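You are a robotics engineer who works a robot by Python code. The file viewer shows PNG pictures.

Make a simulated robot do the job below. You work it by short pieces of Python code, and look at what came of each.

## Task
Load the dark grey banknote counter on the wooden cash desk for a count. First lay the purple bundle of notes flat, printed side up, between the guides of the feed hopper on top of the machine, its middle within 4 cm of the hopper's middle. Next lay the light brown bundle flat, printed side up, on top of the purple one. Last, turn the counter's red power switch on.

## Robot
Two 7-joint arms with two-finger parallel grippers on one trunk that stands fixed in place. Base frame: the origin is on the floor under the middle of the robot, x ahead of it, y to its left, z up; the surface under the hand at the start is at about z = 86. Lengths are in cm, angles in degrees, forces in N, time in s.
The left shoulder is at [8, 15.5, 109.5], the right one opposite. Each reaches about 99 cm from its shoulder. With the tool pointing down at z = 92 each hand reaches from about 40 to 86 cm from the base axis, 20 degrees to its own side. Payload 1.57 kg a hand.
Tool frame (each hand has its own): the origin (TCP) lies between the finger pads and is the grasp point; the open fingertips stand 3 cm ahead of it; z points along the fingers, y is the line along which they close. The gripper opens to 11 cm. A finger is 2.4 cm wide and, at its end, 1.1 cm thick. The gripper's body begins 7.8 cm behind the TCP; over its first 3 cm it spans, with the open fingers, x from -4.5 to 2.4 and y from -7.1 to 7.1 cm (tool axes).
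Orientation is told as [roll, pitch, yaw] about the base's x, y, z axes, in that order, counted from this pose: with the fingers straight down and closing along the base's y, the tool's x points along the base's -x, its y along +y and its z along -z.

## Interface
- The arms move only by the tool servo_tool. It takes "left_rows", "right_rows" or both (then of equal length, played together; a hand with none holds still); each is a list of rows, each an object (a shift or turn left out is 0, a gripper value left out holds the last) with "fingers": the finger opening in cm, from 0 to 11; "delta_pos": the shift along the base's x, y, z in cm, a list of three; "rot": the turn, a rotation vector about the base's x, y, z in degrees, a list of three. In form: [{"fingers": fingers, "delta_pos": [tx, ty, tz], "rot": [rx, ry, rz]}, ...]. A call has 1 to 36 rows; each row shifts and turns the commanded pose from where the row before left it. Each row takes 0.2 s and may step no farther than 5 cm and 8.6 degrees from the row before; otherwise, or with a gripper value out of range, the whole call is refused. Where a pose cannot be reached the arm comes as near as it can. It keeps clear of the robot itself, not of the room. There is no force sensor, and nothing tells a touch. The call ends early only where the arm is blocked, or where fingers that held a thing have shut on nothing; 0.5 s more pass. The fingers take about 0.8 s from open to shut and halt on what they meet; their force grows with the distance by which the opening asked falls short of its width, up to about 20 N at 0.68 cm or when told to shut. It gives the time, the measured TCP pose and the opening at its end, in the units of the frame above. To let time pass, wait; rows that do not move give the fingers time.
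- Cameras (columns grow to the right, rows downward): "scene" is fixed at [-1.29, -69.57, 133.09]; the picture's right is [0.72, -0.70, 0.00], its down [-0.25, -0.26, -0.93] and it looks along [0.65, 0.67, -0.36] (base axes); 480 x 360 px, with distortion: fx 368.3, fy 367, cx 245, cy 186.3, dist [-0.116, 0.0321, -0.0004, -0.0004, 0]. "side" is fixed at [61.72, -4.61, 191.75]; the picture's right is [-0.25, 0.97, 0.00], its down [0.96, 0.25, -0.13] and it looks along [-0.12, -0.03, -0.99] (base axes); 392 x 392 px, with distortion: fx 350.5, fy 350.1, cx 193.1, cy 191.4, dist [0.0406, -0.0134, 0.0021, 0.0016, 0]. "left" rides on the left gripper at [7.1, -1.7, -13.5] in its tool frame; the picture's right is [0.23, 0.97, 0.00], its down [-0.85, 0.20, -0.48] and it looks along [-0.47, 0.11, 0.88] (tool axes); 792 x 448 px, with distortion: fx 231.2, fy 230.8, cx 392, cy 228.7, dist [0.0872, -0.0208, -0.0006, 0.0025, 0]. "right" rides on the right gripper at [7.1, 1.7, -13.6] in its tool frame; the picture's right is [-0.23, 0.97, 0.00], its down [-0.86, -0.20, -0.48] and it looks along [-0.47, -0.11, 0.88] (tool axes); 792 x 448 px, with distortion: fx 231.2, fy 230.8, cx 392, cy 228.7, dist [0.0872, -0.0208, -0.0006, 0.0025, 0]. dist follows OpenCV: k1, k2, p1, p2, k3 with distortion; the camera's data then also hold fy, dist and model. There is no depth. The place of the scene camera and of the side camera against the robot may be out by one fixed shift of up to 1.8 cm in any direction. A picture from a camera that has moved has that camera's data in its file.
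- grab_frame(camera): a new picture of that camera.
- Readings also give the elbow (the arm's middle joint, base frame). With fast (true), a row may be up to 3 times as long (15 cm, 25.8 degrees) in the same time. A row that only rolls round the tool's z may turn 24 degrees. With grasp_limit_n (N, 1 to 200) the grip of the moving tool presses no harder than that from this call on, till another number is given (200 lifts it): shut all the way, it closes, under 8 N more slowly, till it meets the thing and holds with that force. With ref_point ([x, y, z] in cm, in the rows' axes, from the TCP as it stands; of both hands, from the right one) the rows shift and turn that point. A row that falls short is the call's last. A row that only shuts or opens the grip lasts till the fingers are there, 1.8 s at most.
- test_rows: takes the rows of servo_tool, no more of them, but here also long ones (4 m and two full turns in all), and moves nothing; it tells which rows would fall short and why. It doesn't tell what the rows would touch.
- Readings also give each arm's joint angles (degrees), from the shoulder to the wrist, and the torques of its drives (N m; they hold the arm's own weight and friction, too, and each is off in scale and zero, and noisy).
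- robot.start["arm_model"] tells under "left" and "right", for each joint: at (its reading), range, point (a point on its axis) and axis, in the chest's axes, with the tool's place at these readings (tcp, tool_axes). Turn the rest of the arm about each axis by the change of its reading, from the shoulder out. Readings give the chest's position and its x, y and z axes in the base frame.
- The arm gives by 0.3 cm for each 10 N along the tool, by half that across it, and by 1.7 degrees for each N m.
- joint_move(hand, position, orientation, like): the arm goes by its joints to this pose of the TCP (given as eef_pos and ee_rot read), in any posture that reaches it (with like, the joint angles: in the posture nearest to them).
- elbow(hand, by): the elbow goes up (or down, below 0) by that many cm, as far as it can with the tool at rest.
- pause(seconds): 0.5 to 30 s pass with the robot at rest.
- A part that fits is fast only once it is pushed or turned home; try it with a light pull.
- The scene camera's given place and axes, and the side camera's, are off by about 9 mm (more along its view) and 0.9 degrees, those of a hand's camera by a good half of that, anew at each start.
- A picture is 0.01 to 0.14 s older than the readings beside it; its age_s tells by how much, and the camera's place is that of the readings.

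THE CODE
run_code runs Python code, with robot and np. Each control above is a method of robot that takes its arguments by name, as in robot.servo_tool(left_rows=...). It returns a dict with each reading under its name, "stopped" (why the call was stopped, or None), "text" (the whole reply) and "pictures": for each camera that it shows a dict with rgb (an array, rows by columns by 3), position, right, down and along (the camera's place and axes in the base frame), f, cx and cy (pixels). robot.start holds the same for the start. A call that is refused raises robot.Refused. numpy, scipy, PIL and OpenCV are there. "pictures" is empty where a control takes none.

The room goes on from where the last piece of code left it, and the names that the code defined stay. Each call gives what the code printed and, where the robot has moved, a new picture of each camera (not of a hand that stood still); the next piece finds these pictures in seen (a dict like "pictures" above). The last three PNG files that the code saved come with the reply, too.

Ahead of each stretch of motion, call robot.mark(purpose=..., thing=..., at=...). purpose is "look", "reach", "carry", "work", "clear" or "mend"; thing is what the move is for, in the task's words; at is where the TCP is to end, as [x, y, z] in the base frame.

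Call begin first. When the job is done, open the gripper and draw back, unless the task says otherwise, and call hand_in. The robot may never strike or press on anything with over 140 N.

Request:
begin()

```text
The code runs in /workdir/runs/start0.
time: 0.0
left_eef_pos: [49.65, 12.98, 122.47]
left_ee_rot: [0.0, 0.1, 0.0]
left_grip_width: 11.03
left_joint angles: [-11.0, 4.8, 0.5, 95.1, -9.1, 81.9, 12.9]
left_joint torques: [-3.36, -14.46, 2.38, -5.13, -0.17, 0.02, -0.15]
left_elbow: [14.94, 20.35, 147.76]
right_eef_pos: [57.84, -37.74, 120.11]
right_ee_rot: [0.0, 0.0, 0.0]
right_grip_width: 11.02
right_joint angles: [17.6, 20.2, -0.9, 71.5, -8.4, 85.3, -18.0]
right_joint torques: [-2.78, -16.48, 2.46, -9.41, -0.03, 0.02, 0.01]
right_elbow: [24.21, -26.3, 143.78]
chest position: [8.31, -0.0, 109.47]
chest axes: [[1.0, 0.0, -0.0029], [0.0, 1.0, 0.0005], [0.0029, -0.0005, 1.0]]
at 0 s; pictures: scene, right, left, side
```

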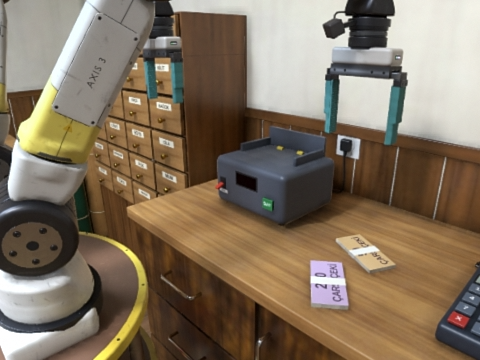

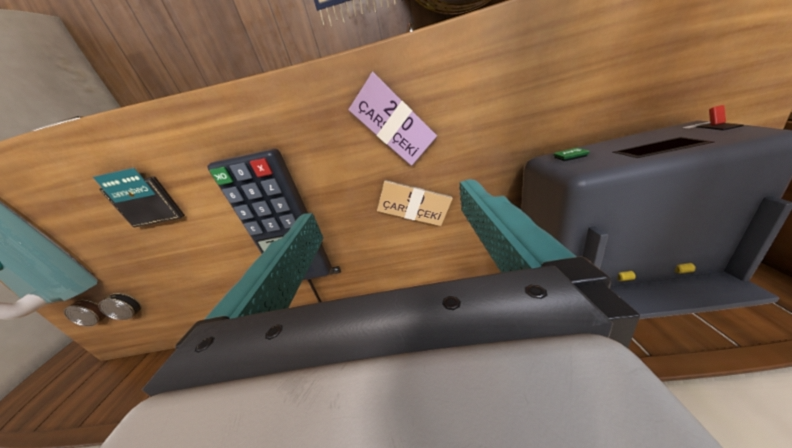

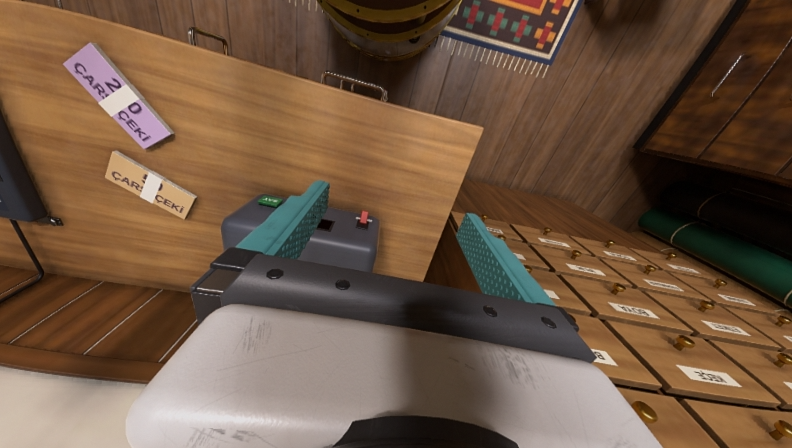

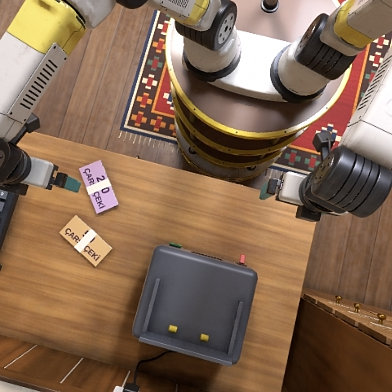

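```python
import cv2
from PIL import Image
S=robot.start
print(S.keys())
P=S['pictures']
for k,v in P.items():
    print(k,{a:(b if a!='rgb' else b.shape) for a,b in v.items()})
print(S['arm_model'])
def crop(p,x0,y0,x1,y1,s,name,grid=10):
    im=cv2.resize(p['rgb'][y0:y1,x0:x1],None,fx=s,fy=s,interpolation=cv2.INTER_CUBIC).copy()
    if grid:
      for x in range((x0//grid+1)*grid,x1,grid):
        X=int((x-x0+.5)*s); cv2.line(im,(X,0),(X,6),(255,255,0),1); cv2.putText(im,str(x),(X-12,18),0,.35,(255,255,0),1)
      for y in range((y0//grid+1)*grid,y1,grid):
        Y=int((y-y0+.5)*s); cv2.line(im,(0,Y),(6,Y),(255,255,0),1); cv2.putText(im,str(y),(8,Y+4),0,.35,(255,255,0),1)
    Image.fromarray(im).save(name)
crop(P['scene'],200,110,350,240,7,'a.png')
crop(P['side'],120,230,270,380,7,'b.png')
crop(P['right'],500,80,792,340,4,'c.png',20)
```

```text
dict_keys(['stopped', 'text', 'time', 'left_eef_pos', 'left_ee_rot', 'left_grip_width', 'left_joint angles', 'left_joint torques', 'left_elbow', 'right_eef_pos', 'right_ee_rot', 'right_grip_width', 'right_joint angles', 'right_joint torques', 'right_elbow', 'chest position', 'chest axes', 'pictures', 'arm_model'])
scene {'position': array([ -1.29, -69.57, 133.09]), 'right': array([ 0.7184, -0.6956,  0.    ]), 'down': array([-0.2501, -0.2583, -0.9331]), 'along': array([ 0.6491,  0.6704, -0.3595]), 'f': 368.3, 'cx': 245.0, 'cy': 186.3, 'fy': 367.0, 'dist': array([-0.116 ,  0.0321, -0.0004, -0.0004,  0.    ]), 'model': 'radial', 'age_s': 0.068, 'rgb': (360, 480, 3)}
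right {'position': array([ 50.65, -36.17, 133.76]), 'right': array([ 0.2273,  0.9739, -0.    ]), 'down': array([ 0.8552, -0.1995,  0.4784]), 'along': array([ 0.4659, -0.1088, -0.8781]), 'f': 231.2, 'cx': 392.0, 'cy': 228.7, 'fy': 230.8, 'dist': array([ 0.0872, -0.0208, -0.0006,  0.0025,  0.    ]), 'model': 'radial', 'age_s': 0.022, 'rgb': (448, 792, 3)}
left {'position': array([ 42.44,  11.29, 136.08]), 'right': array([-2.270e-01,  9.738e-01, -7.000e-04]), 'down': array([0.8554, 0.1998, 0.4778]), 'along': array([ 0.4655,  0.108 , -0.8785]), 'f': 231.2, 'cx': 392.0, 'cy': 228.7, 'fy': 230.8, 'dist': array([ 0.0872, -0.0208, -0.0006,  0.0025,  0.    ]), 'model': 'radial', 'age_s': 0.041, 'rgb': (448, 792, 3)}
side {'position': array([ 61.72,  -4.61, 191.75]), 'right': array([-0.2521,  0.9677,  0.    ]), 'down': array([ 0.9599,  0.2501, -0.1264]), 'along': array([-0.1224, -0.0319, -0.992 ]), 'f': 350.5, 'cx': 193.1, 'cy': 191.4, 'fy': 350.1, 'dist': array([ 0.0406, -0.0134,  0.0021,  0.0016,  0.    ]), 'model': 'radial', 'age_s': 0.094, 'rgb': (392, 392, 3)}
{'left': {'at': [-11.01, 4.79, 0.48, 95.13, -9.14, 81.92, 12.92], 'range': [[-129.0, 129.0], [-84.0, 118.0], [-147.0, 147.0], [2.0, 147.0], [-164.0, 164.0], [-115.0, 115.0], [-172.0, 172.0]], 'point': [[-0.27, 13.16, -14.78], [-0.31, 15.55, 0.03], [0.62, 17.24, 11.63], [6.55, 20.37, 38.53], [17.94, 18.39, 40.79], [40.78, 13.15, 37.57], [40.81, 13.15, 30.57]], 'axis': [[-0.0028, 0.1598, 0.9871], [0.1915, 0.969, -0.1563], [-0.0791, -0.1435, -0.9865], [0.1997, 0.9672, -0.1567], [-0.9657, 0.2214, 0.1359], [0.2235, 0.9747, 0.0006], [-0.0047, 0.0005, 1.0]], 'slides': [False, False, False, False, False, False, False], 'tcp': [40.89, 13.14, 13.28], 'tool_axes': [[-1.0, 0.0, -0.0047], [0.0, 1.0, -0.0005], [0.0047, -0.0005, -1.0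]]}, 'right': {'at': [17.63, 20.25, -0.9, 71.47, -8.39, 85.27, -18.01], 'range': [[-129.0, 129.0], [-84.0, 118.0], [-147.0, 147.0], [2.0, 147.0], [-164.0, 164.0], [-115.0, 115.0], [-172.0, 172.0]], 'point': [[-0.27, -13.06, -14.77], [-0.31, -15.45, 0.04], [3.53, -18.42, 10.76], [15.95, -26.28, 34.27], [26.61, -30.33, 37.21], [49.03, -37.62, 35.38], [49.07, -37.63, 28.38]], 'axis': [[0.0028, 0.1588, -0.9873], [0.3025, 0.9409, 0.1522], [0.3272, -0.2525, 0.9106], [0.3165, 0.9373, 0.1462], [0.9482, -0.3081, -0.0772], [0.3091, 0.951, 0.0008], [0.0053, -0.0009, -1.0]], 'slides': [False, False, False, False, False, False, False], 'tcp': [49.16, -37.64, 11.08], 'tool_axes': [[-1.0, -0.0001, -0.0053], [-0.0001, 1.0, -0.0009], [0.0053, -0.0009, -1.0]]}}
at 0 s; pictures: a.png, b.png, c.png
```

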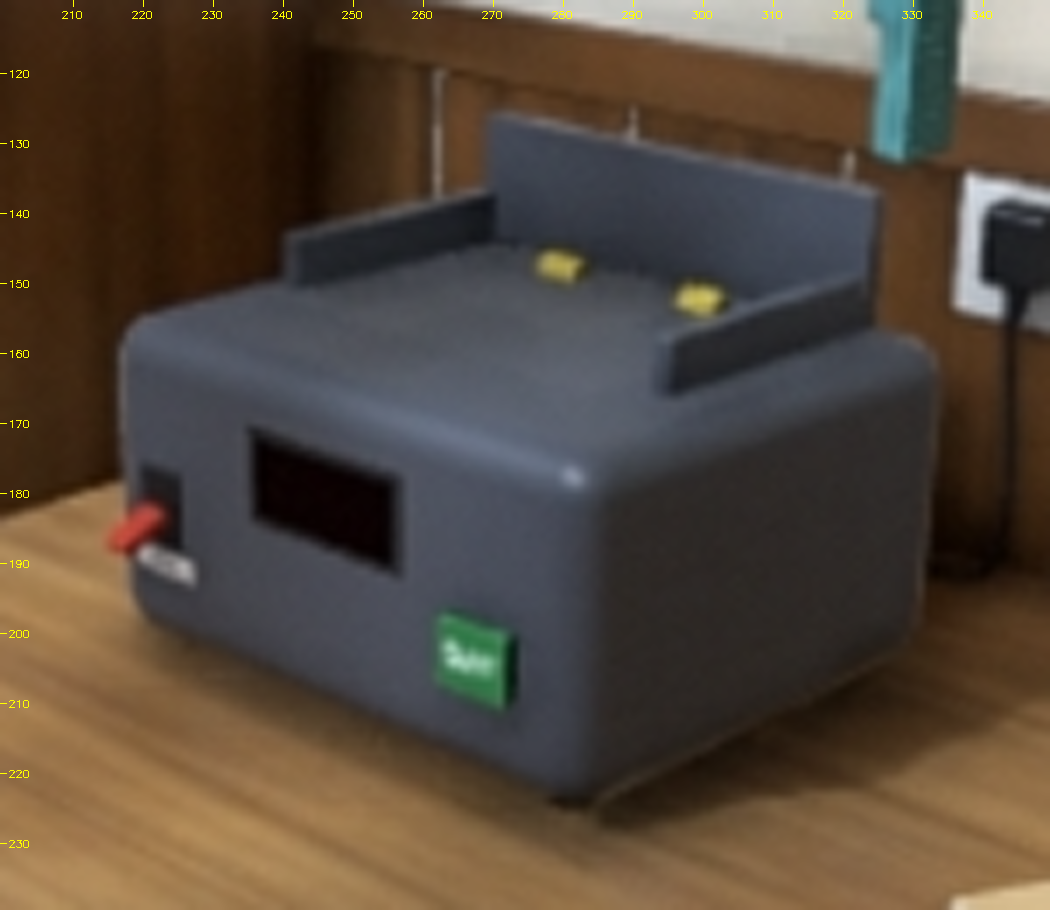

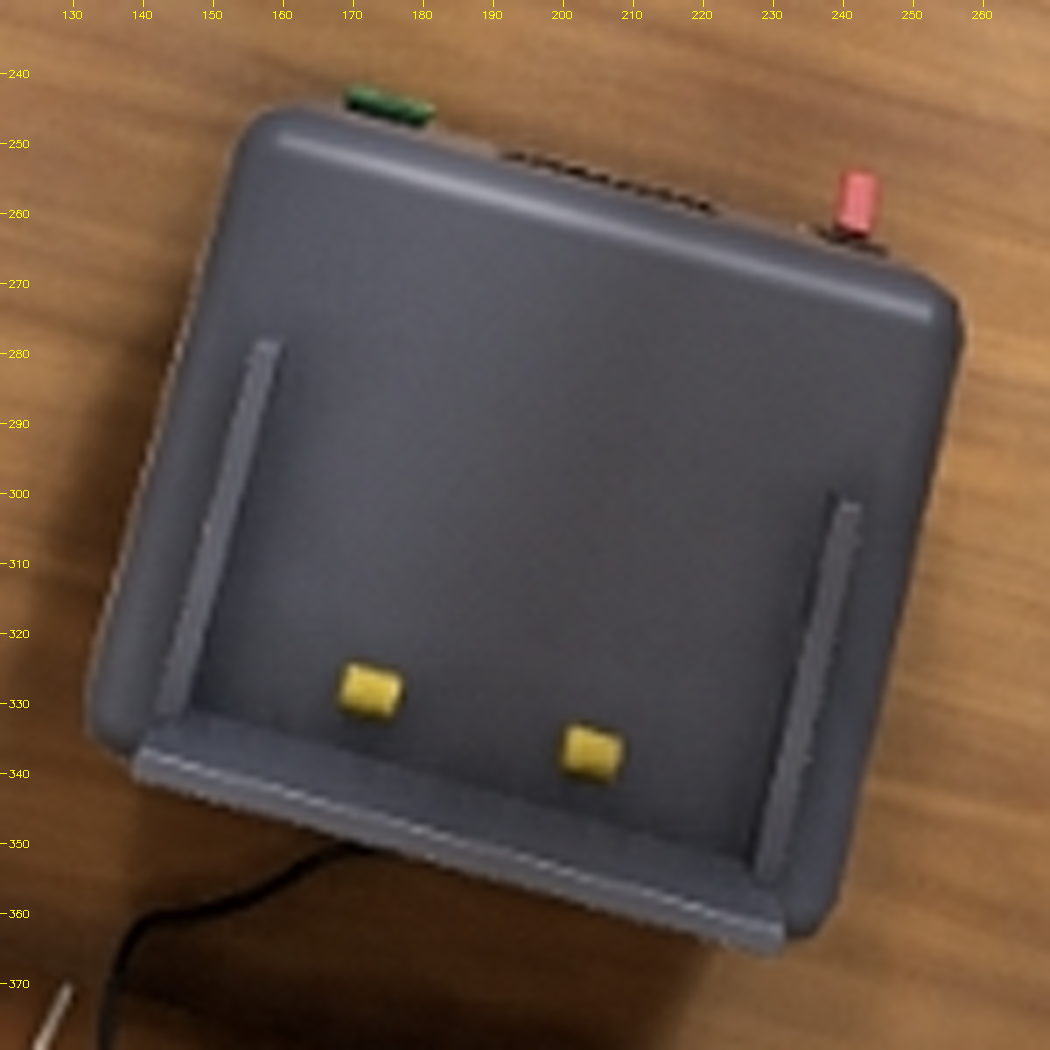

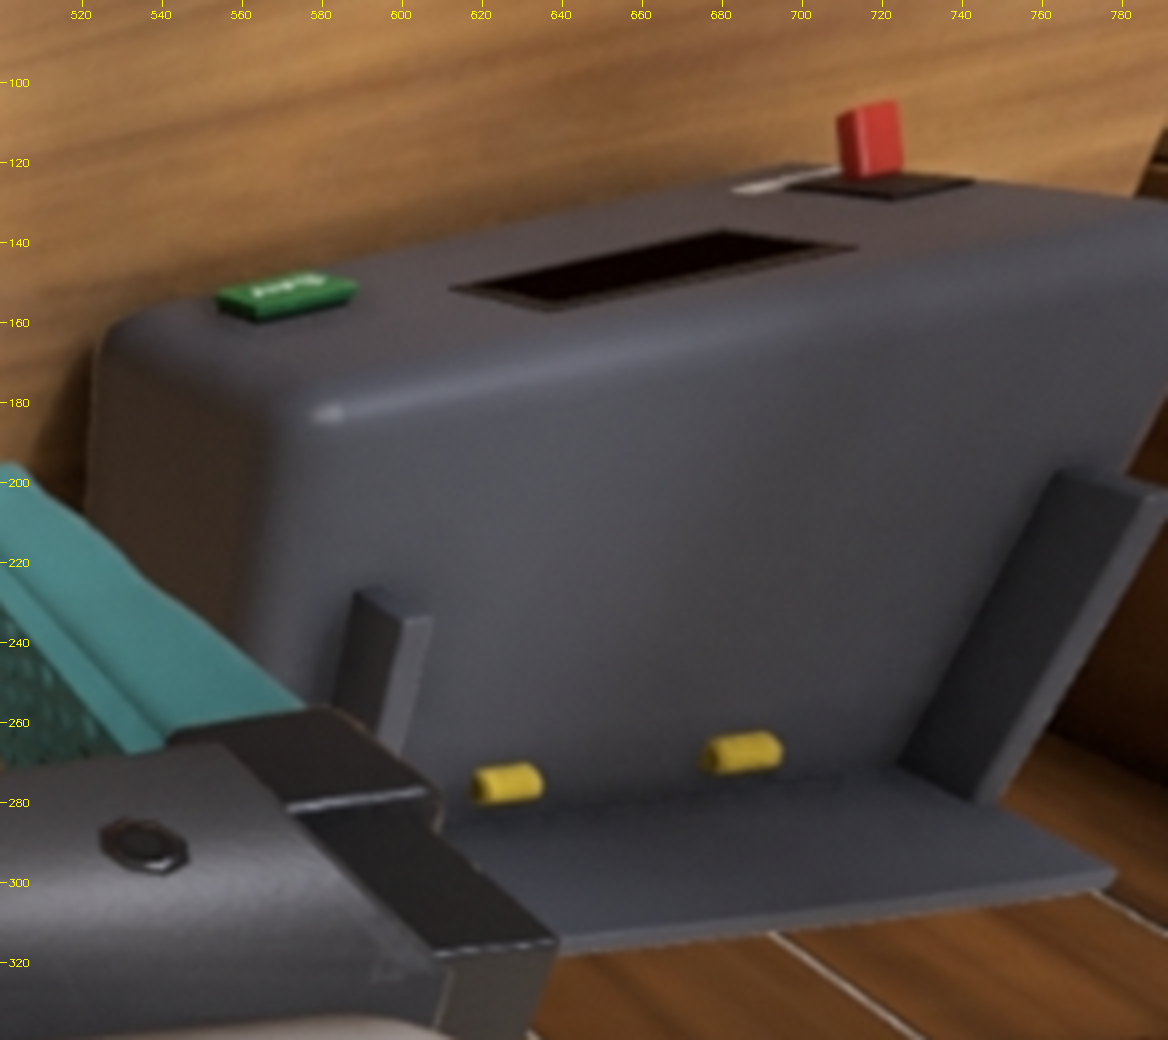

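```python
crop(P['scene'],295,220,405,320,9,'a.png')
crop(P['side'],45,150,135,280,8,'b.png')
crop(P['right'],335,60,475,240,6,'c.png',10)
```

```text
at 0 s; pictures: a.png, b.png, c.png
```

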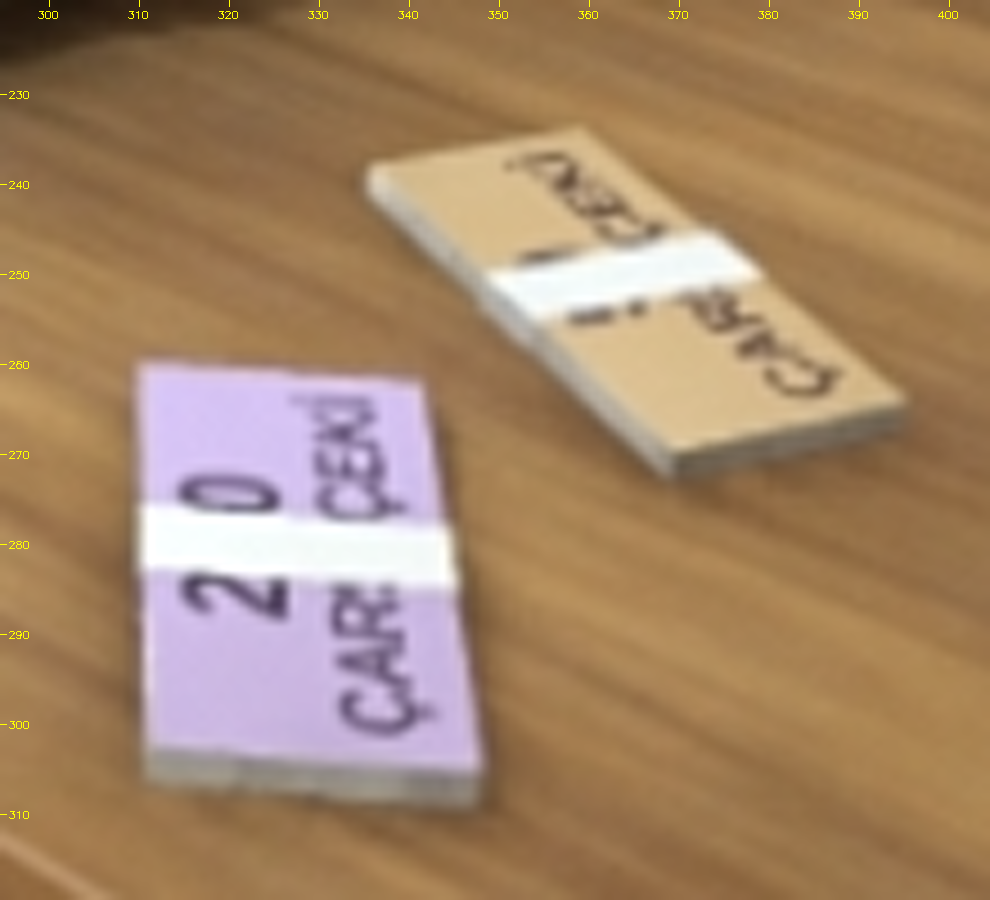

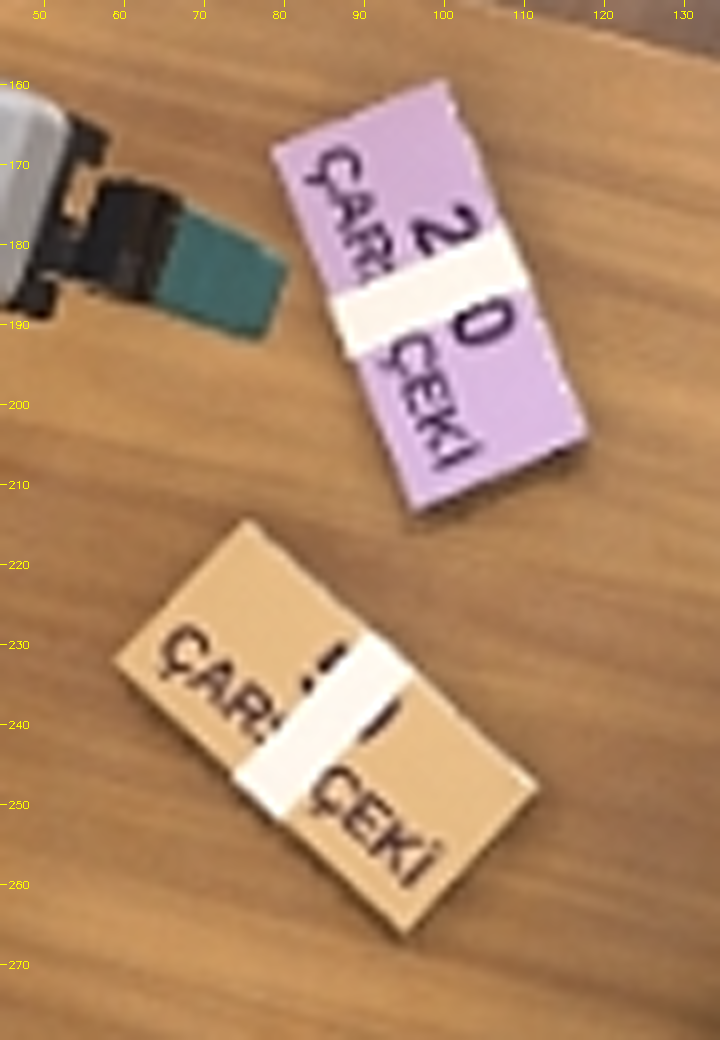

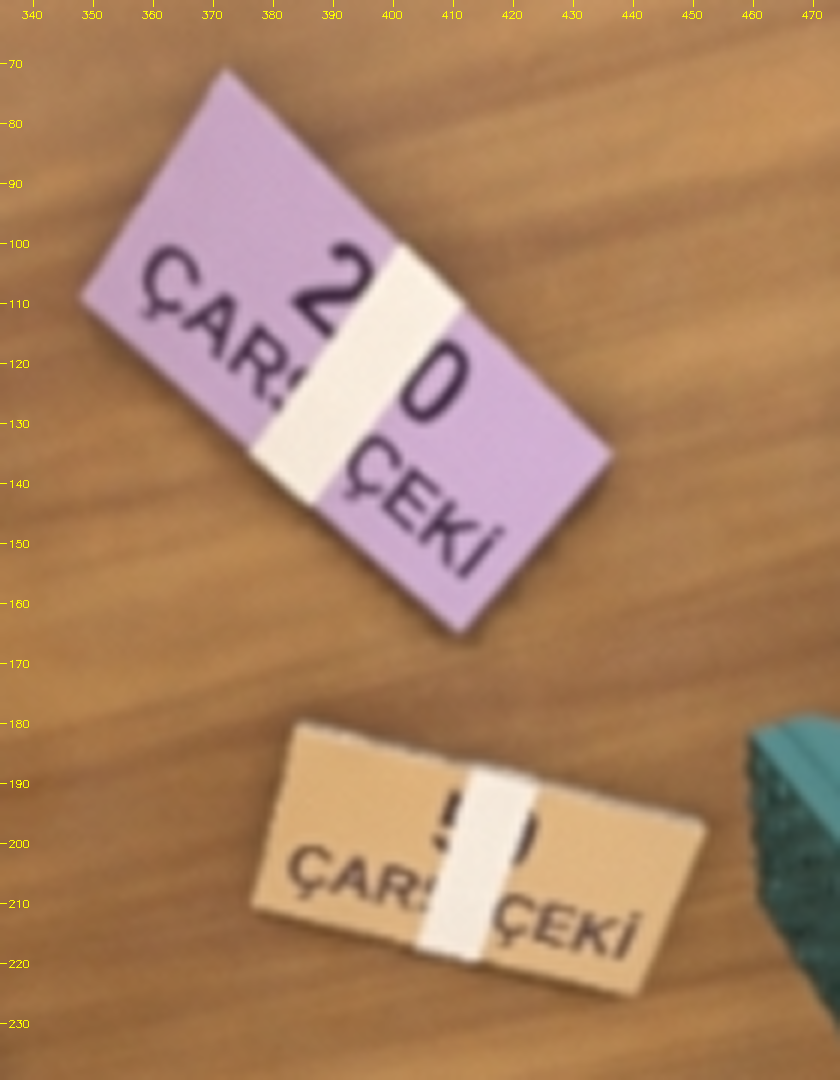

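```python
crop(P['left'],50,30,210,230,5,'a.png',10)
crop(P['left'],210,170,400,290,6,'b.png',10)
crop(P['scene'],208,168,238,200,24,'c.png',2)
```

```text
at 0 s; pictures: a.png, b.png, c.png
```

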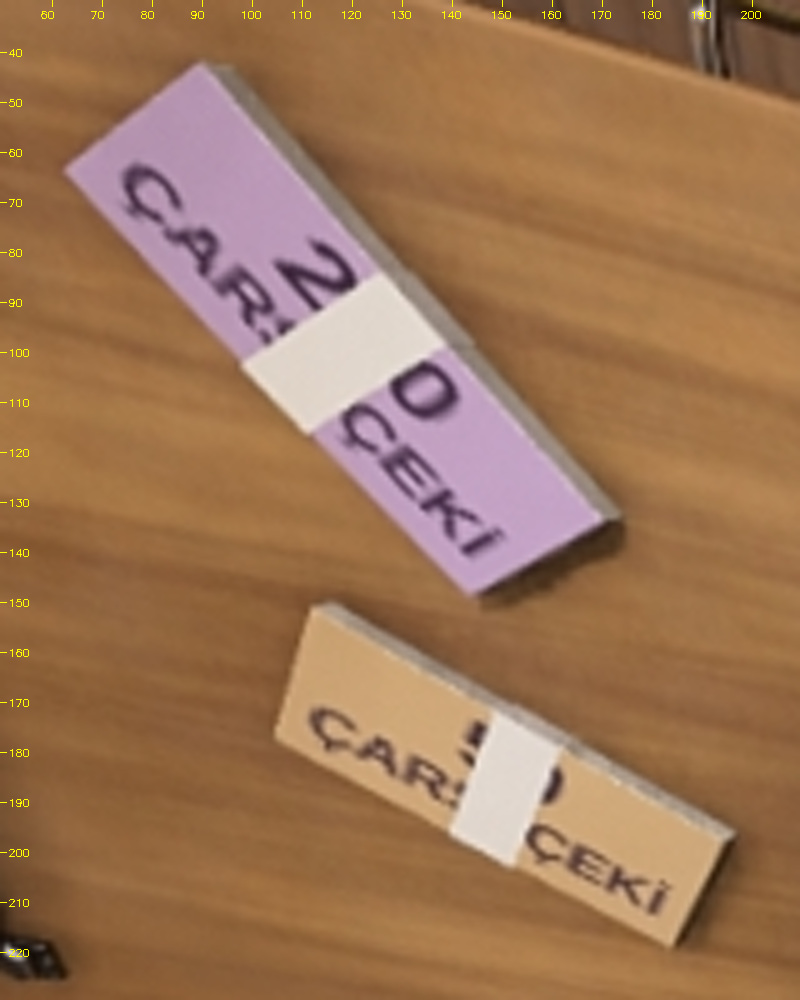

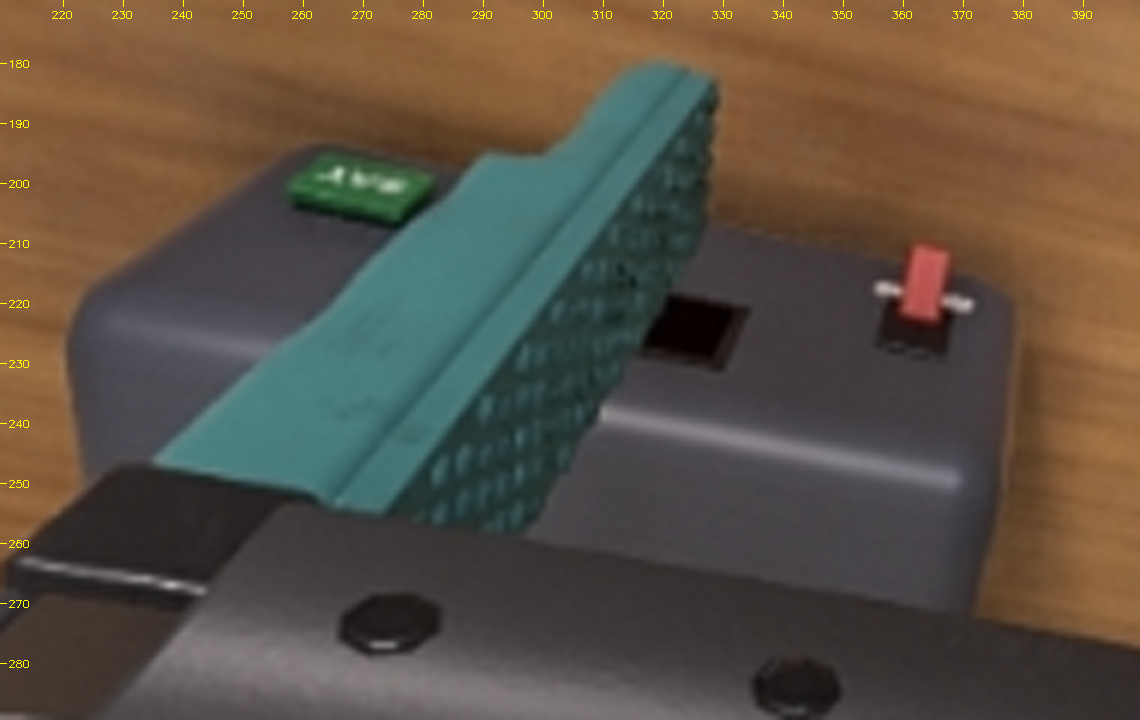

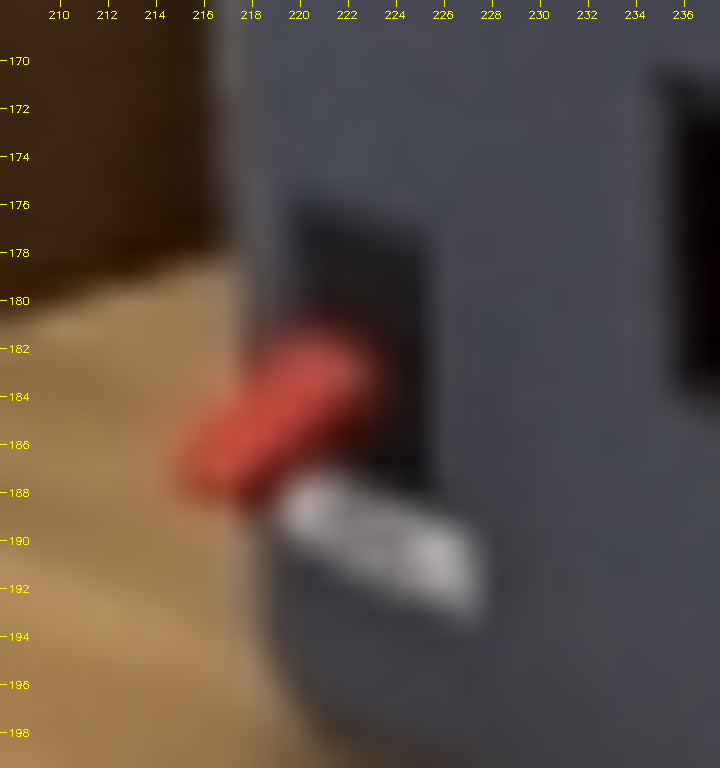

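```python
from scipy.spatial.transform import Rotation as Ro
from scipy.optimize import least_squares
def camR(c): 
    M=np.array([c['right'],c['down'],c['along']]); u,s,vt=np.linalg.svd(M); return u@vt
def K(c): return np.array([[c['f'],0,c['cx']],[0,c['fy'],c['cy']],[0,0,1.]])
def proj(c,X):
    X=np.atleast_2d(np.array(X,float)); Y=(X-c['position'])@camR(c).T
    return cv2.projectPoints(Y,np.zeros(3),np.zeros(3),K(c),np.array(c['dist'],float))[0][:,0]
def ray(c,uv):
    n=cv2.undistortPointsIter(np.array([[uv]],float),K(c),np.array(c['dist'],float),None,None,(3,100,1e-9))[0,0]
    d=camR(c).T@np.array([n[0],n[1],1]); return d/np.linalg.norm(d)
def onz(c,uv,z):
    d=ray(c,uv); return c['position']+d*(z-c['position'][2])/d[2]
def tri(obs):
    A=np.zeros((3,3));b=np.zeros(3)
    for c,uv in obs:
        d=ray(c,uv);M=np.eye(3)-np.outer(d,d);A+=M;b+=M@c['position']
    return np.linalg.solve(A,b)
def adj(c,p):
    c=dict(c); R=camR(c); c['position']=c['position']+R.T@p[:3]
    R2=Ro.from_rotvec(np.radians(p[3:])).as_matrix()@R
    c['right'],c['down'],c['along']=R2; return c
def px(x0,y0,s): return lambda X,Y:(x0+X/s-.5,y0+Y/s-.5)
sc=px(295,220,9);si=px(45,150,8);ri=px(335,60,6);le=px(50,30,5)
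O={}
for n,a,b,c,d in [('P1',(443,79),(146,746),(225,66),(205,62)),('P2',(271,148),(484,769),(79,298),(64,171)),('P3',(413,512),(423,380),(459,635),(474,597)),('P4',(588,434),(137,361),(614,455),(606,518)),
 ('B1',(247,518),(673,455),(297,724),(314,606)),('B2',(112,660),(908,400),(250,905),(274,736)),('B3',(405,935),(581,127),(637,996),(674,949)),('B4',(537,788),(368,166),(707,826),(728,839))]:
    O[n]={'side':si(*a),'scene':sc(*b),'right':ri(*c),'left':le(*d)}
O['P1b']={'scene':sc(146,780),'left':le(229,66)}
sc=px(200,110,7);si=px(120,230,7);ri=px(500,80,4);le=px(210,170,6)
O['Y1']={'side':si(371,690),'scene':sc(700,298),'right':ri(507,783)}
O['Y2']={'side':si(592,752),'scene':sc(560,266),'right':ri(744,752)}
O['G1']={'side':si(267,342),'scene':sc(668,341),'right':ri(417,618)}
O['G2']={'side':si(847,505),'scene':sc(293,237),'right':ri(1160,495)}
O['G1b']={'scene':sc(666,393),'right':ri(368,591)}
O['G2b']={'scene':sc(292,286),'right':ri(1072,471)}
O['K2']={'side':si(783,940),'scene':sc(497,116),'right':ri(1114,878)}
O['K1']={'side':si(137,762),'scene':sc(878,190)}
O['green']={'side':si(391,99),'scene':sc(472,660),'right':ri(287,288),'left':le(362,181)}
O['tip']={'side':si(861,174),'scene':sc(116,538),'right':ri(872,108),'left':le(932,248)}
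cams=['scene','side','right','left'];names=list(O)
X0=np.array([tri([(P[c],uv) for c,uv in O[n].items()]) for n in names])
def res(v):
    r=[];C={}
    for i,c in enumerate(cams):
        p=v[6*i:6*i+6];C[c]=adj(P[c],p)
        r+=list(p/np.array([1.1]*3+[.6]*3 if i<2 else [.3]*3+[.33]*3))
    X=v[24:].reshape(-1,3)
    for n,x in zip(names,X):
        for c,uv in O[n].items(): r+=list((proj(C[c],x)[0]-uv)/.4)
    return np.array(r)
sol=least_squares(res,np.r_[np.zeros(24),X0.ravel()])
np.set_printoptions(precision=2,suppress=True)
print(sol.x[:24].reshape(4,6),np.sqrt(np.mean(sol.fun[24:]**2))*.4)
X=dict(zip(names,sol.x[24:].reshape(-1,3)))
for n,x0 in zip(names,X0):print(n,x0,X[n])
crop(P['scene'],310,40,420,155,8,'a.png')
crop(P['scene'],130,30,200,115,10,'b.png')
crop(P['side'],245,160,325,225,12,'c.png')
```

```text
[[ 0.18  0.59 -0.35  0.41  0.22 -0.03]
 [-0.32  0.19 -0.26 -0.21 -0.01 -0.18]
 [ 0.17 -0.18  0.39  0.07 -0.19  0.42]
 [-0.09  0.13 -0.43  0.08  0.62 -0.31]] 0.16259797277264887
P1 [ 46.46 -37.86  87.23] [ 46.16 -38.37  86.88]
P2 [ 50.71 -43.43  87.29] [ 50.44 -43.95  87.  ]
P3 [ 62.59 -34.32  87.13] [ 62.34 -34.78  86.86]
P4 [ 58.21 -28.75  87.26] [ 58.   -29.22  86.92]
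B1 [ 64.38 -40.31  86.92] [ 64.12 -40.78  86.72]
B2 [ 70.55 -43.55  86.96] [ 70.26 -43.99  86.81]
B3 [ 77.5  -30.23  86.9 ] [ 77.23 -30.66  86.71]
B4 [ 71.22 -27.03  86.91] [ 70.98 -27.47  86.66]
P1b [ 46.87 -37.46  86.26] [ 46.18 -38.46  86.04]
Y1 [ 84.56  -4.39 102.52] [ 84.62  -4.35 101.49]
Y2 [ 84.65   3.62 102.44] [ 84.69   3.72 101.45]
G1 [ 73.94 -10.85 104.37] [ 73.9  -10.86 103.55]
G2 [ 74.11   9.99 104.55] [ 74.01  10.13 103.6 ]
G1b [ 73.14 -11.95 103.04] [ 74.1  -10.79 101.28]
G2b [ 73.66   9.08 102.77] [ 74.21  10.44 101.21]
K2 [ 87.36  10.33 107.96] [ 87.35  10.53 107.07]
K1 [ 87.08 -10.96 108.52] [ 87.24 -11.19 107.25]
green [65.11 -8.87 92.72] [64.92 -9.26 92.35]
tip [63.18  9.85 93.07] [63.12  9.63 92.33]
at 0 s; pictures: a.png, b.png, c.png
```

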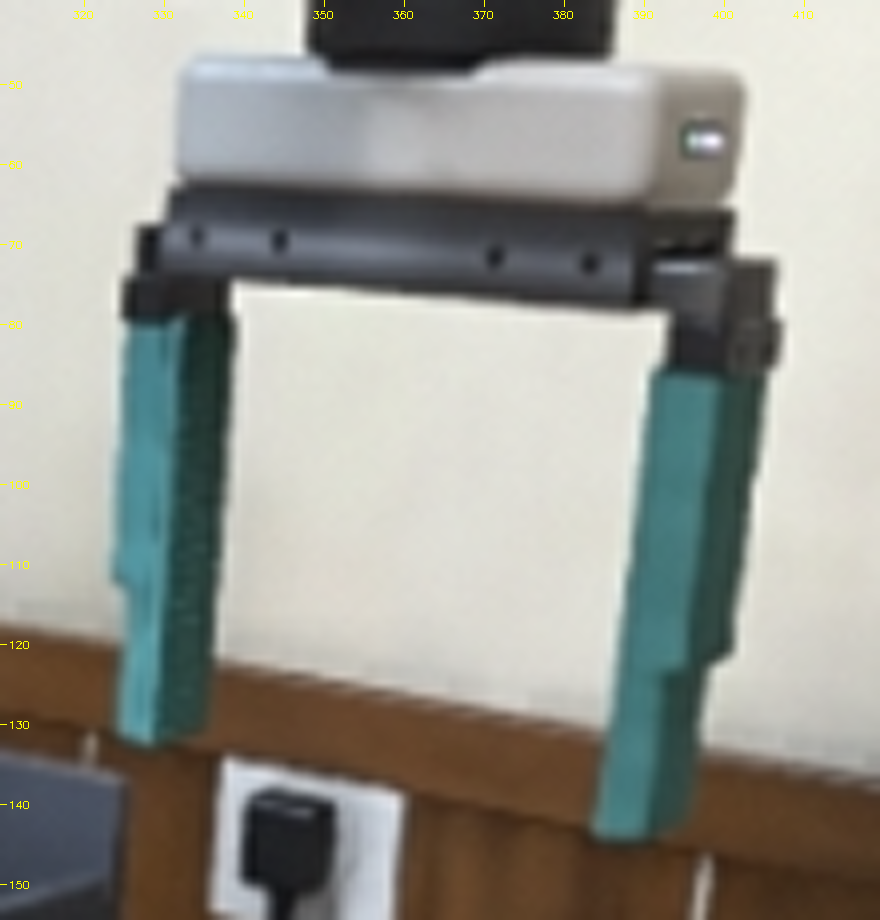

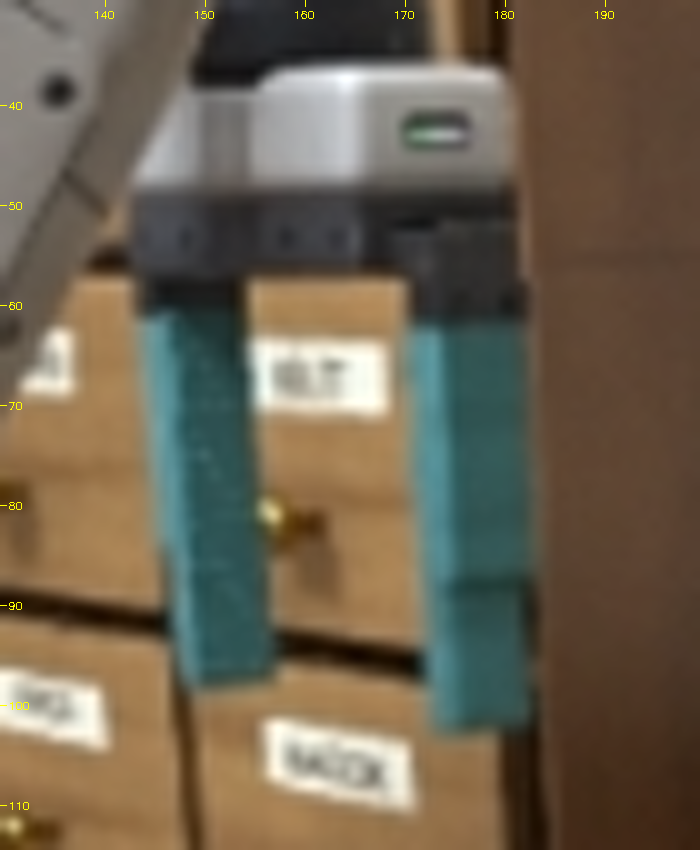

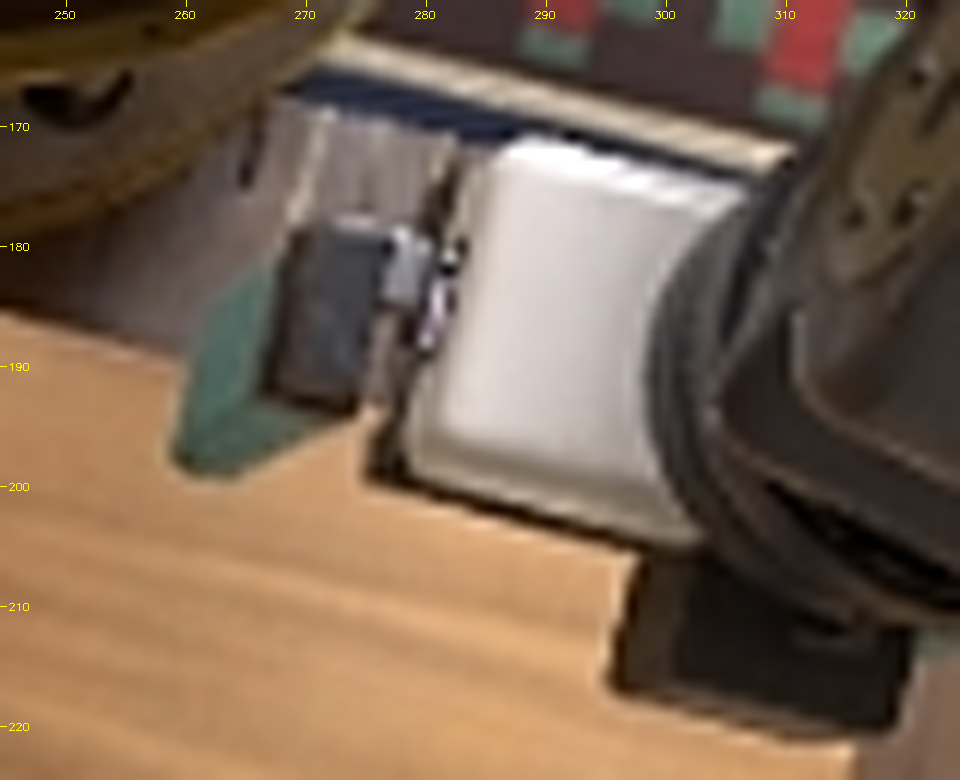

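```python
C={c:adj(P[c],sol.x[6*i:6*i+6]) for i,c in enumerate(cams)}
R0=np.diag([-1.,1,-1])
def Rt(rpy): return Ro.from_euler('xyz',rpy,degrees=True).as_matrix()@R0
def tipbox(st,h):
    p=np.array(st[h+'_eef_pos']);R=Rt(st[h+'_ee_rot']);w=st[h+'_grip_width']/2
    return [np.array([p+R@np.array([x,s*y,3]) for x,y in [(1.2,w),(-1.2,w),(-1.2,w+1.1),(1.2,w+1.1)]]) for s in (1,-1)]
def over(c,polys,x0,y0,x1,y1,s):
    im=cv2.resize(c['rgb'][y0:y1,x0:x1],None,fx=s,fy=s,interpolation=cv2.INTER_CUBIC).copy()
    for pl in polys:
        uv=(proj(c,pl)-[x0,y0]+.5)*s
        cv2.polylines(im,[np.round(uv).astype(np.int32)],True,(255,0,0),1)
    return im
pl=tipbox(S,'left')+tipbox(S,'right')
Image.fromarray(np.vstack([over(C['scene'],pl,315,115,405,155,11),over(C['scene'],pl,120,75,210,115,11)])).save('a.png')
Image.fromarray(np.vstack([over(C['side'],pl,30,165,120,205,11),over(C['side'],pl,230,170,320,210,11)])).save('b.png')
Image.fromarray(np.vstack([over(C['right'],pl[2:],285,165,495,265,5),over(C['left'],pl[:2],295,165,505,265,5)])).save('c.png')
```

```text
at 0 s; pictures: a.png, b.png, c.png
```

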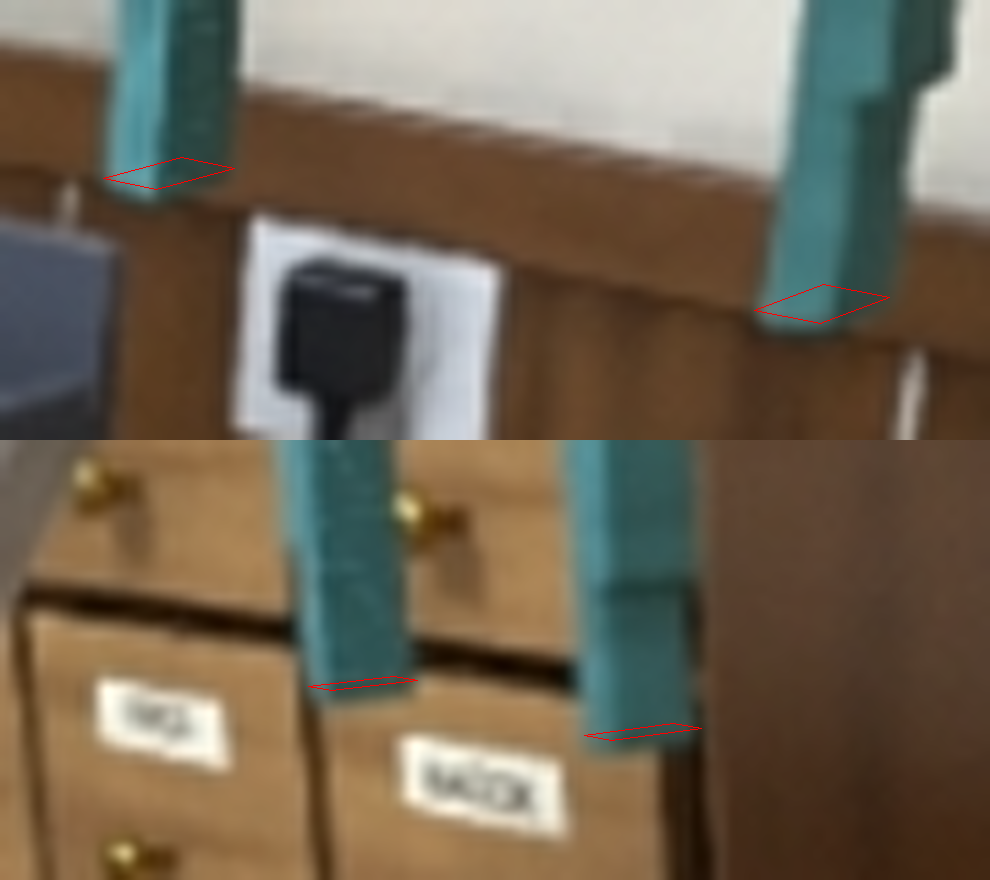

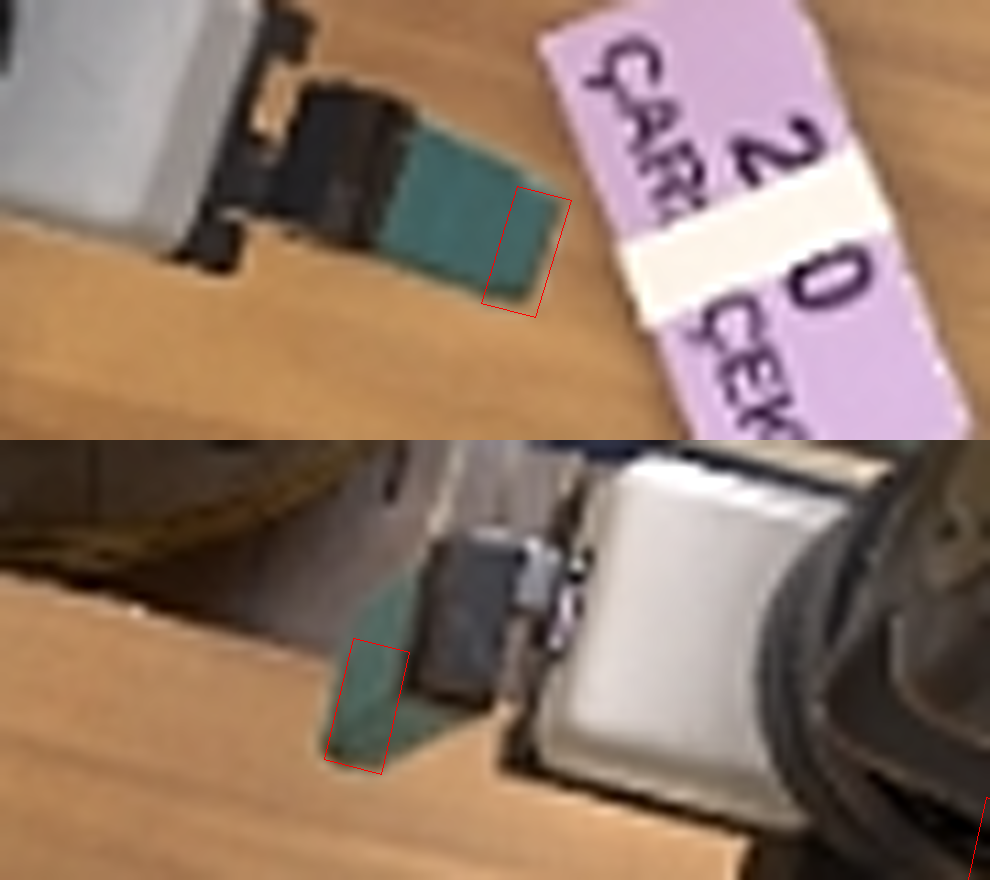

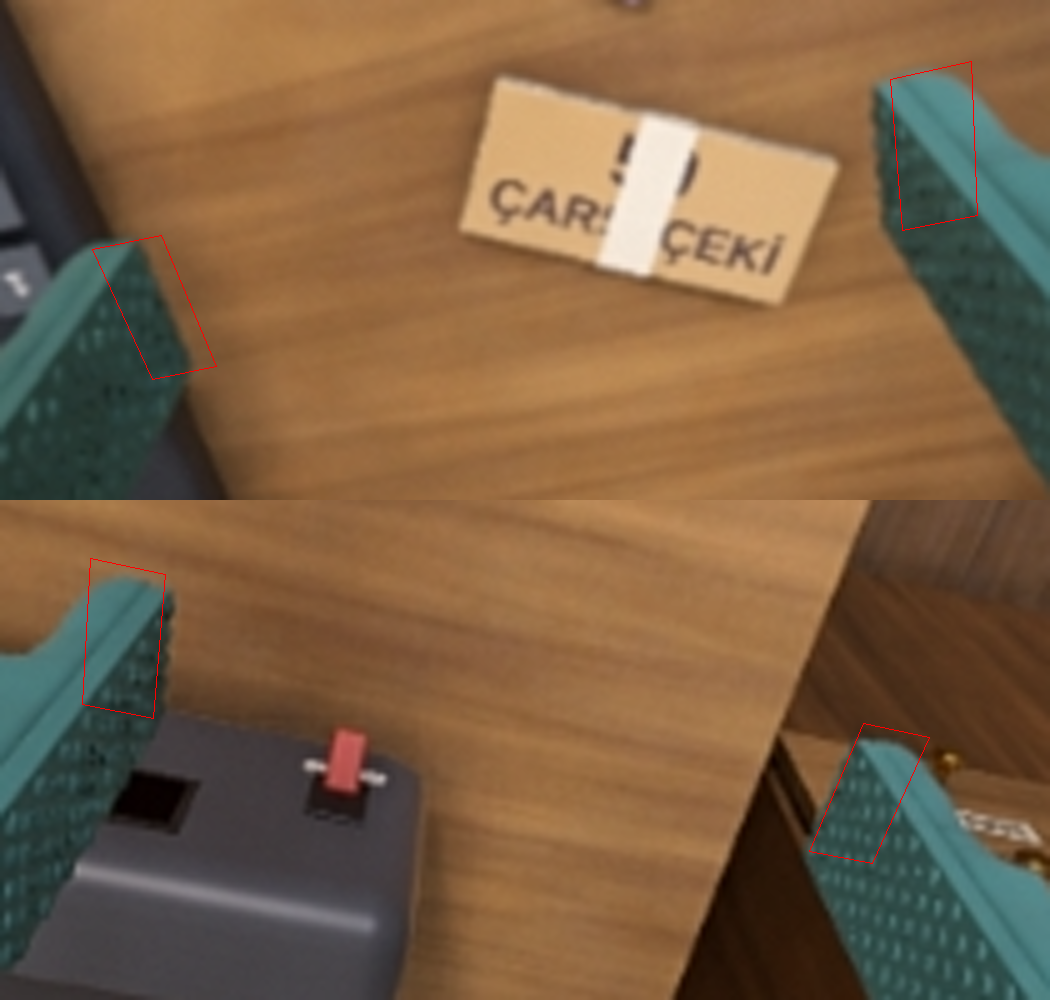

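```python
ties=[]
ctr=[b.mean(0) for b in pl]  # L+,L-,R+,R-
for c,i,o in [('scene',0,(-.3,1.1)),('scene',1,(-.3,1.2)),('scene',2,(-.6,1.3)),('scene',3,(.2,1.3)),('side',2,(-.9,-.9)),('side',1,(-.6,0)),('right',2,(-3.2,.5)),('right',3,(-3.5,.5)),('left',0,(0,2)),('left',1,(1.2,2))]:
    ties.append((c,ctr[i],proj(C[c],ctr[i])[0]+o,.5 if c in('scene','side') else 1.2))
def res2(v):
    r=list(res(v))
    for c,x,uv,s in ties:
        i=cams.index(c); r+=list((proj(adj(P[c],v[6*i:6*i+6]),x)[0]-uv)/s)
    Xs=dict(zip(names,v[24:].reshape(-1,3)))
    for g in (['P1','P2','P3','P4'],['B1','B2','B3','B4'],['G1','G2'],['K1','K2'],['G1b','G2b']):
        z=np.array([Xs[n][2] for n in g]); r+=list((z-z.mean())/.05)
    return np.array(r)
sol=least_squares(res2,sol.x)
print(sol.x[:24].reshape(4,6))
CP={c:sol.x[6*i:6*i+6] for i,c in enumerate(cams)}
X=dict(zip(names,sol.x[24:].reshape(-1,3)))
for n in names:print(n,X[n])
def bundle(X,k):
    q=np.array([X[k+str(i)] for i in (1,2,3,4)]);u=(q[3]+q[2]-q[0]-q[1])/2;w=(q[1]+q[2]-q[0]-q[3])/2
    return q.mean(0),np.degrees(np.arctan2(u[1],u[0])),np.linalg.norm(u),np.linalg.norm(w)
print(bundle(X,'P'),bundle(X,'B'))
def Rg(yaw,tilt): return Rt([0,-tilt,yaw])
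def longrows(p,R,wps):
    rows=[]
    for q,Q in wps:
        rows.append({'delta_pos':list(map(float,np.array(q)-p)),'rot':list(map(float,Ro.from_matrix(Q@R.T).as_rotvec(degrees=True)))});p=np.array(q);R=Q
    return rows
p0=np.array(S['right_eef_pos']);Q0=Rt(S['right_ee_rot'])
for t in (0,20,30,35):
    w=[([53.6,-37,95],Rg(37.7,t)),([53.6,-37,89.3],Rg(37.7,t)),([56,-32,108],Rg(55,t)),([68,-8,110],Rg(90,t)),([76,-1.1,108.5],Rg(90,t)),([79,-1.1,107.5],Rg(90,t)),([79,-1.1,104.7],Rg(90,t))]
    r=robot.test_rows(right_rows=longrows(p0,Q0,w));print(t,r['text'])
```

```text
[[ 0.56  0.12 -0.14  0.54  0.5  -0.23]
 [-0.14  0.29 -0.04 -0.24  0.04 -0.04]
 [ 0.36 -0.22  0.4   0.18 -0.31  0.5 ]
 [-0.19 -0.03 -0.52  0.24  0.44 -0.14]]
P1 [ 46.31 -38.14  87.08]
P2 [ 50.58 -43.71  87.12]
P3 [ 62.4  -34.53  87.07]
P4 [ 58.06 -29.01  87.1 ]
B1 [ 64.2  -40.52  86.89]
B2 [ 70.35 -43.74  86.91]
B3 [ 77.23 -30.41  86.89]
B4 [ 70.97 -27.24  86.88]
P1b [ 46.33 -38.23  86.23]
Y1 [ 84.53  -4.17 101.64]
Y2 [ 84.57   3.87 101.62]
G1 [ 73.83 -10.71 103.72]
G2 [ 73.92  10.24 103.75]
G1b [ 74.03 -10.64 101.45]
G2b [ 74.06  10.43 101.45]
K2 [ 87.18  10.64 107.25]
K1 [ 87.2  -10.99 107.27]
green [64.89 -9.13 92.55]
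tip [63.05  9.68 92.53]
(array([ 54.34, -36.35,  87.1 ]), np.float64(37.84515956872313), np.float64(14.919905572191254), np.float64(7.022081930853904)) (array([ 70.69, -35.48,  86.89]), np.float64(62.81861940893195), np.float64(14.955943299046838), np.float64(6.977571139746437))
0 right hand would fall short: row 6, 7 (row 6: the arm is stretched; short by 1.7 cm and 0.0 degrees; no clear posture reaches the last pose from here; it does with the tool turned by [0.0, -15.0, 0.0] degrees about the base axes)
20 every row is in reach
30 every row is in reach
35 every row is in reach
at 0 s; pictures: scene, side
```

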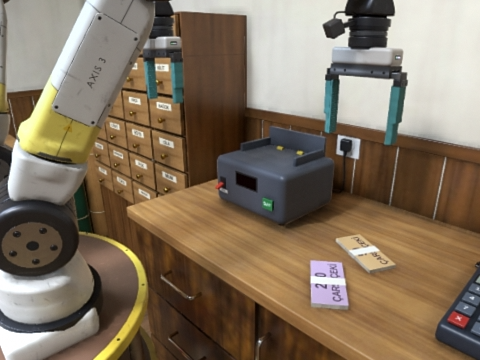

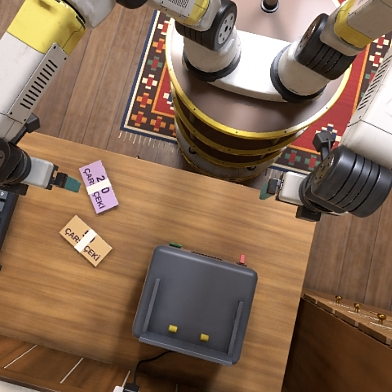

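```python
for t in (20,25,30):
  for z in (105.7,107.7):
    w=[([53.6,-37,89.3],Rg(37.7,t)),([56,-32,108],Rg(55,t)),([68,-8,110],Rg(90,t)),([76,-1.2,z],Rg(90,t)),([83,-1.2,z],Rg(90,t))]
    r=robot.test_rows(right_rows=longrows(p0,Q0,w));print(t,z,r['text'][:100])
C={c:adj(P[c],CP[c]) for c in cams}
def boxpl(k,th):
    q=np.array([X[k+str(i)] for i in (1,2,3,4)]);return [q,q-[0,0,th]]
pl2=boxpl('P',1.0)+boxpl('B',.8)
Image.fromarray(over(C['scene'],pl2,300,225,405,320,10)).save('a.png')
Image.fromarray(over(C['left'],pl2,50,30,210,230,5)).save('b.png')
```

```text
20 105.7 right hand would fall short: row 5 (row 5: the arm is stretched; short by 3.2 cm and 0.0 degrees; no
20 107.7 right hand would fall short: row 5 (row 5: the arm is stretched; short by 3.8 cm and 0.0 degrees; no
25 105.7 right hand would fall short: row 5 (row 5: the arm is stretched; short by 2.9 cm and 0.0 degrees; no
25 107.7 right hand would fall short: row 5 (row 5: the arm is stretched; short by 3.5 cm and 0.0 degrees; no
30 105.7 right hand would fall short: row 5 (row 5: the arm is stretched; short by 2.5 cm and 0.0 degrees; no
30 107.7 right hand would fall short: row 5 (row 5: the arm is stretched; short by 3.1 cm and 0.0 degrees; no
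at 0 s; pictures: scene, side, a.png, b.png
```

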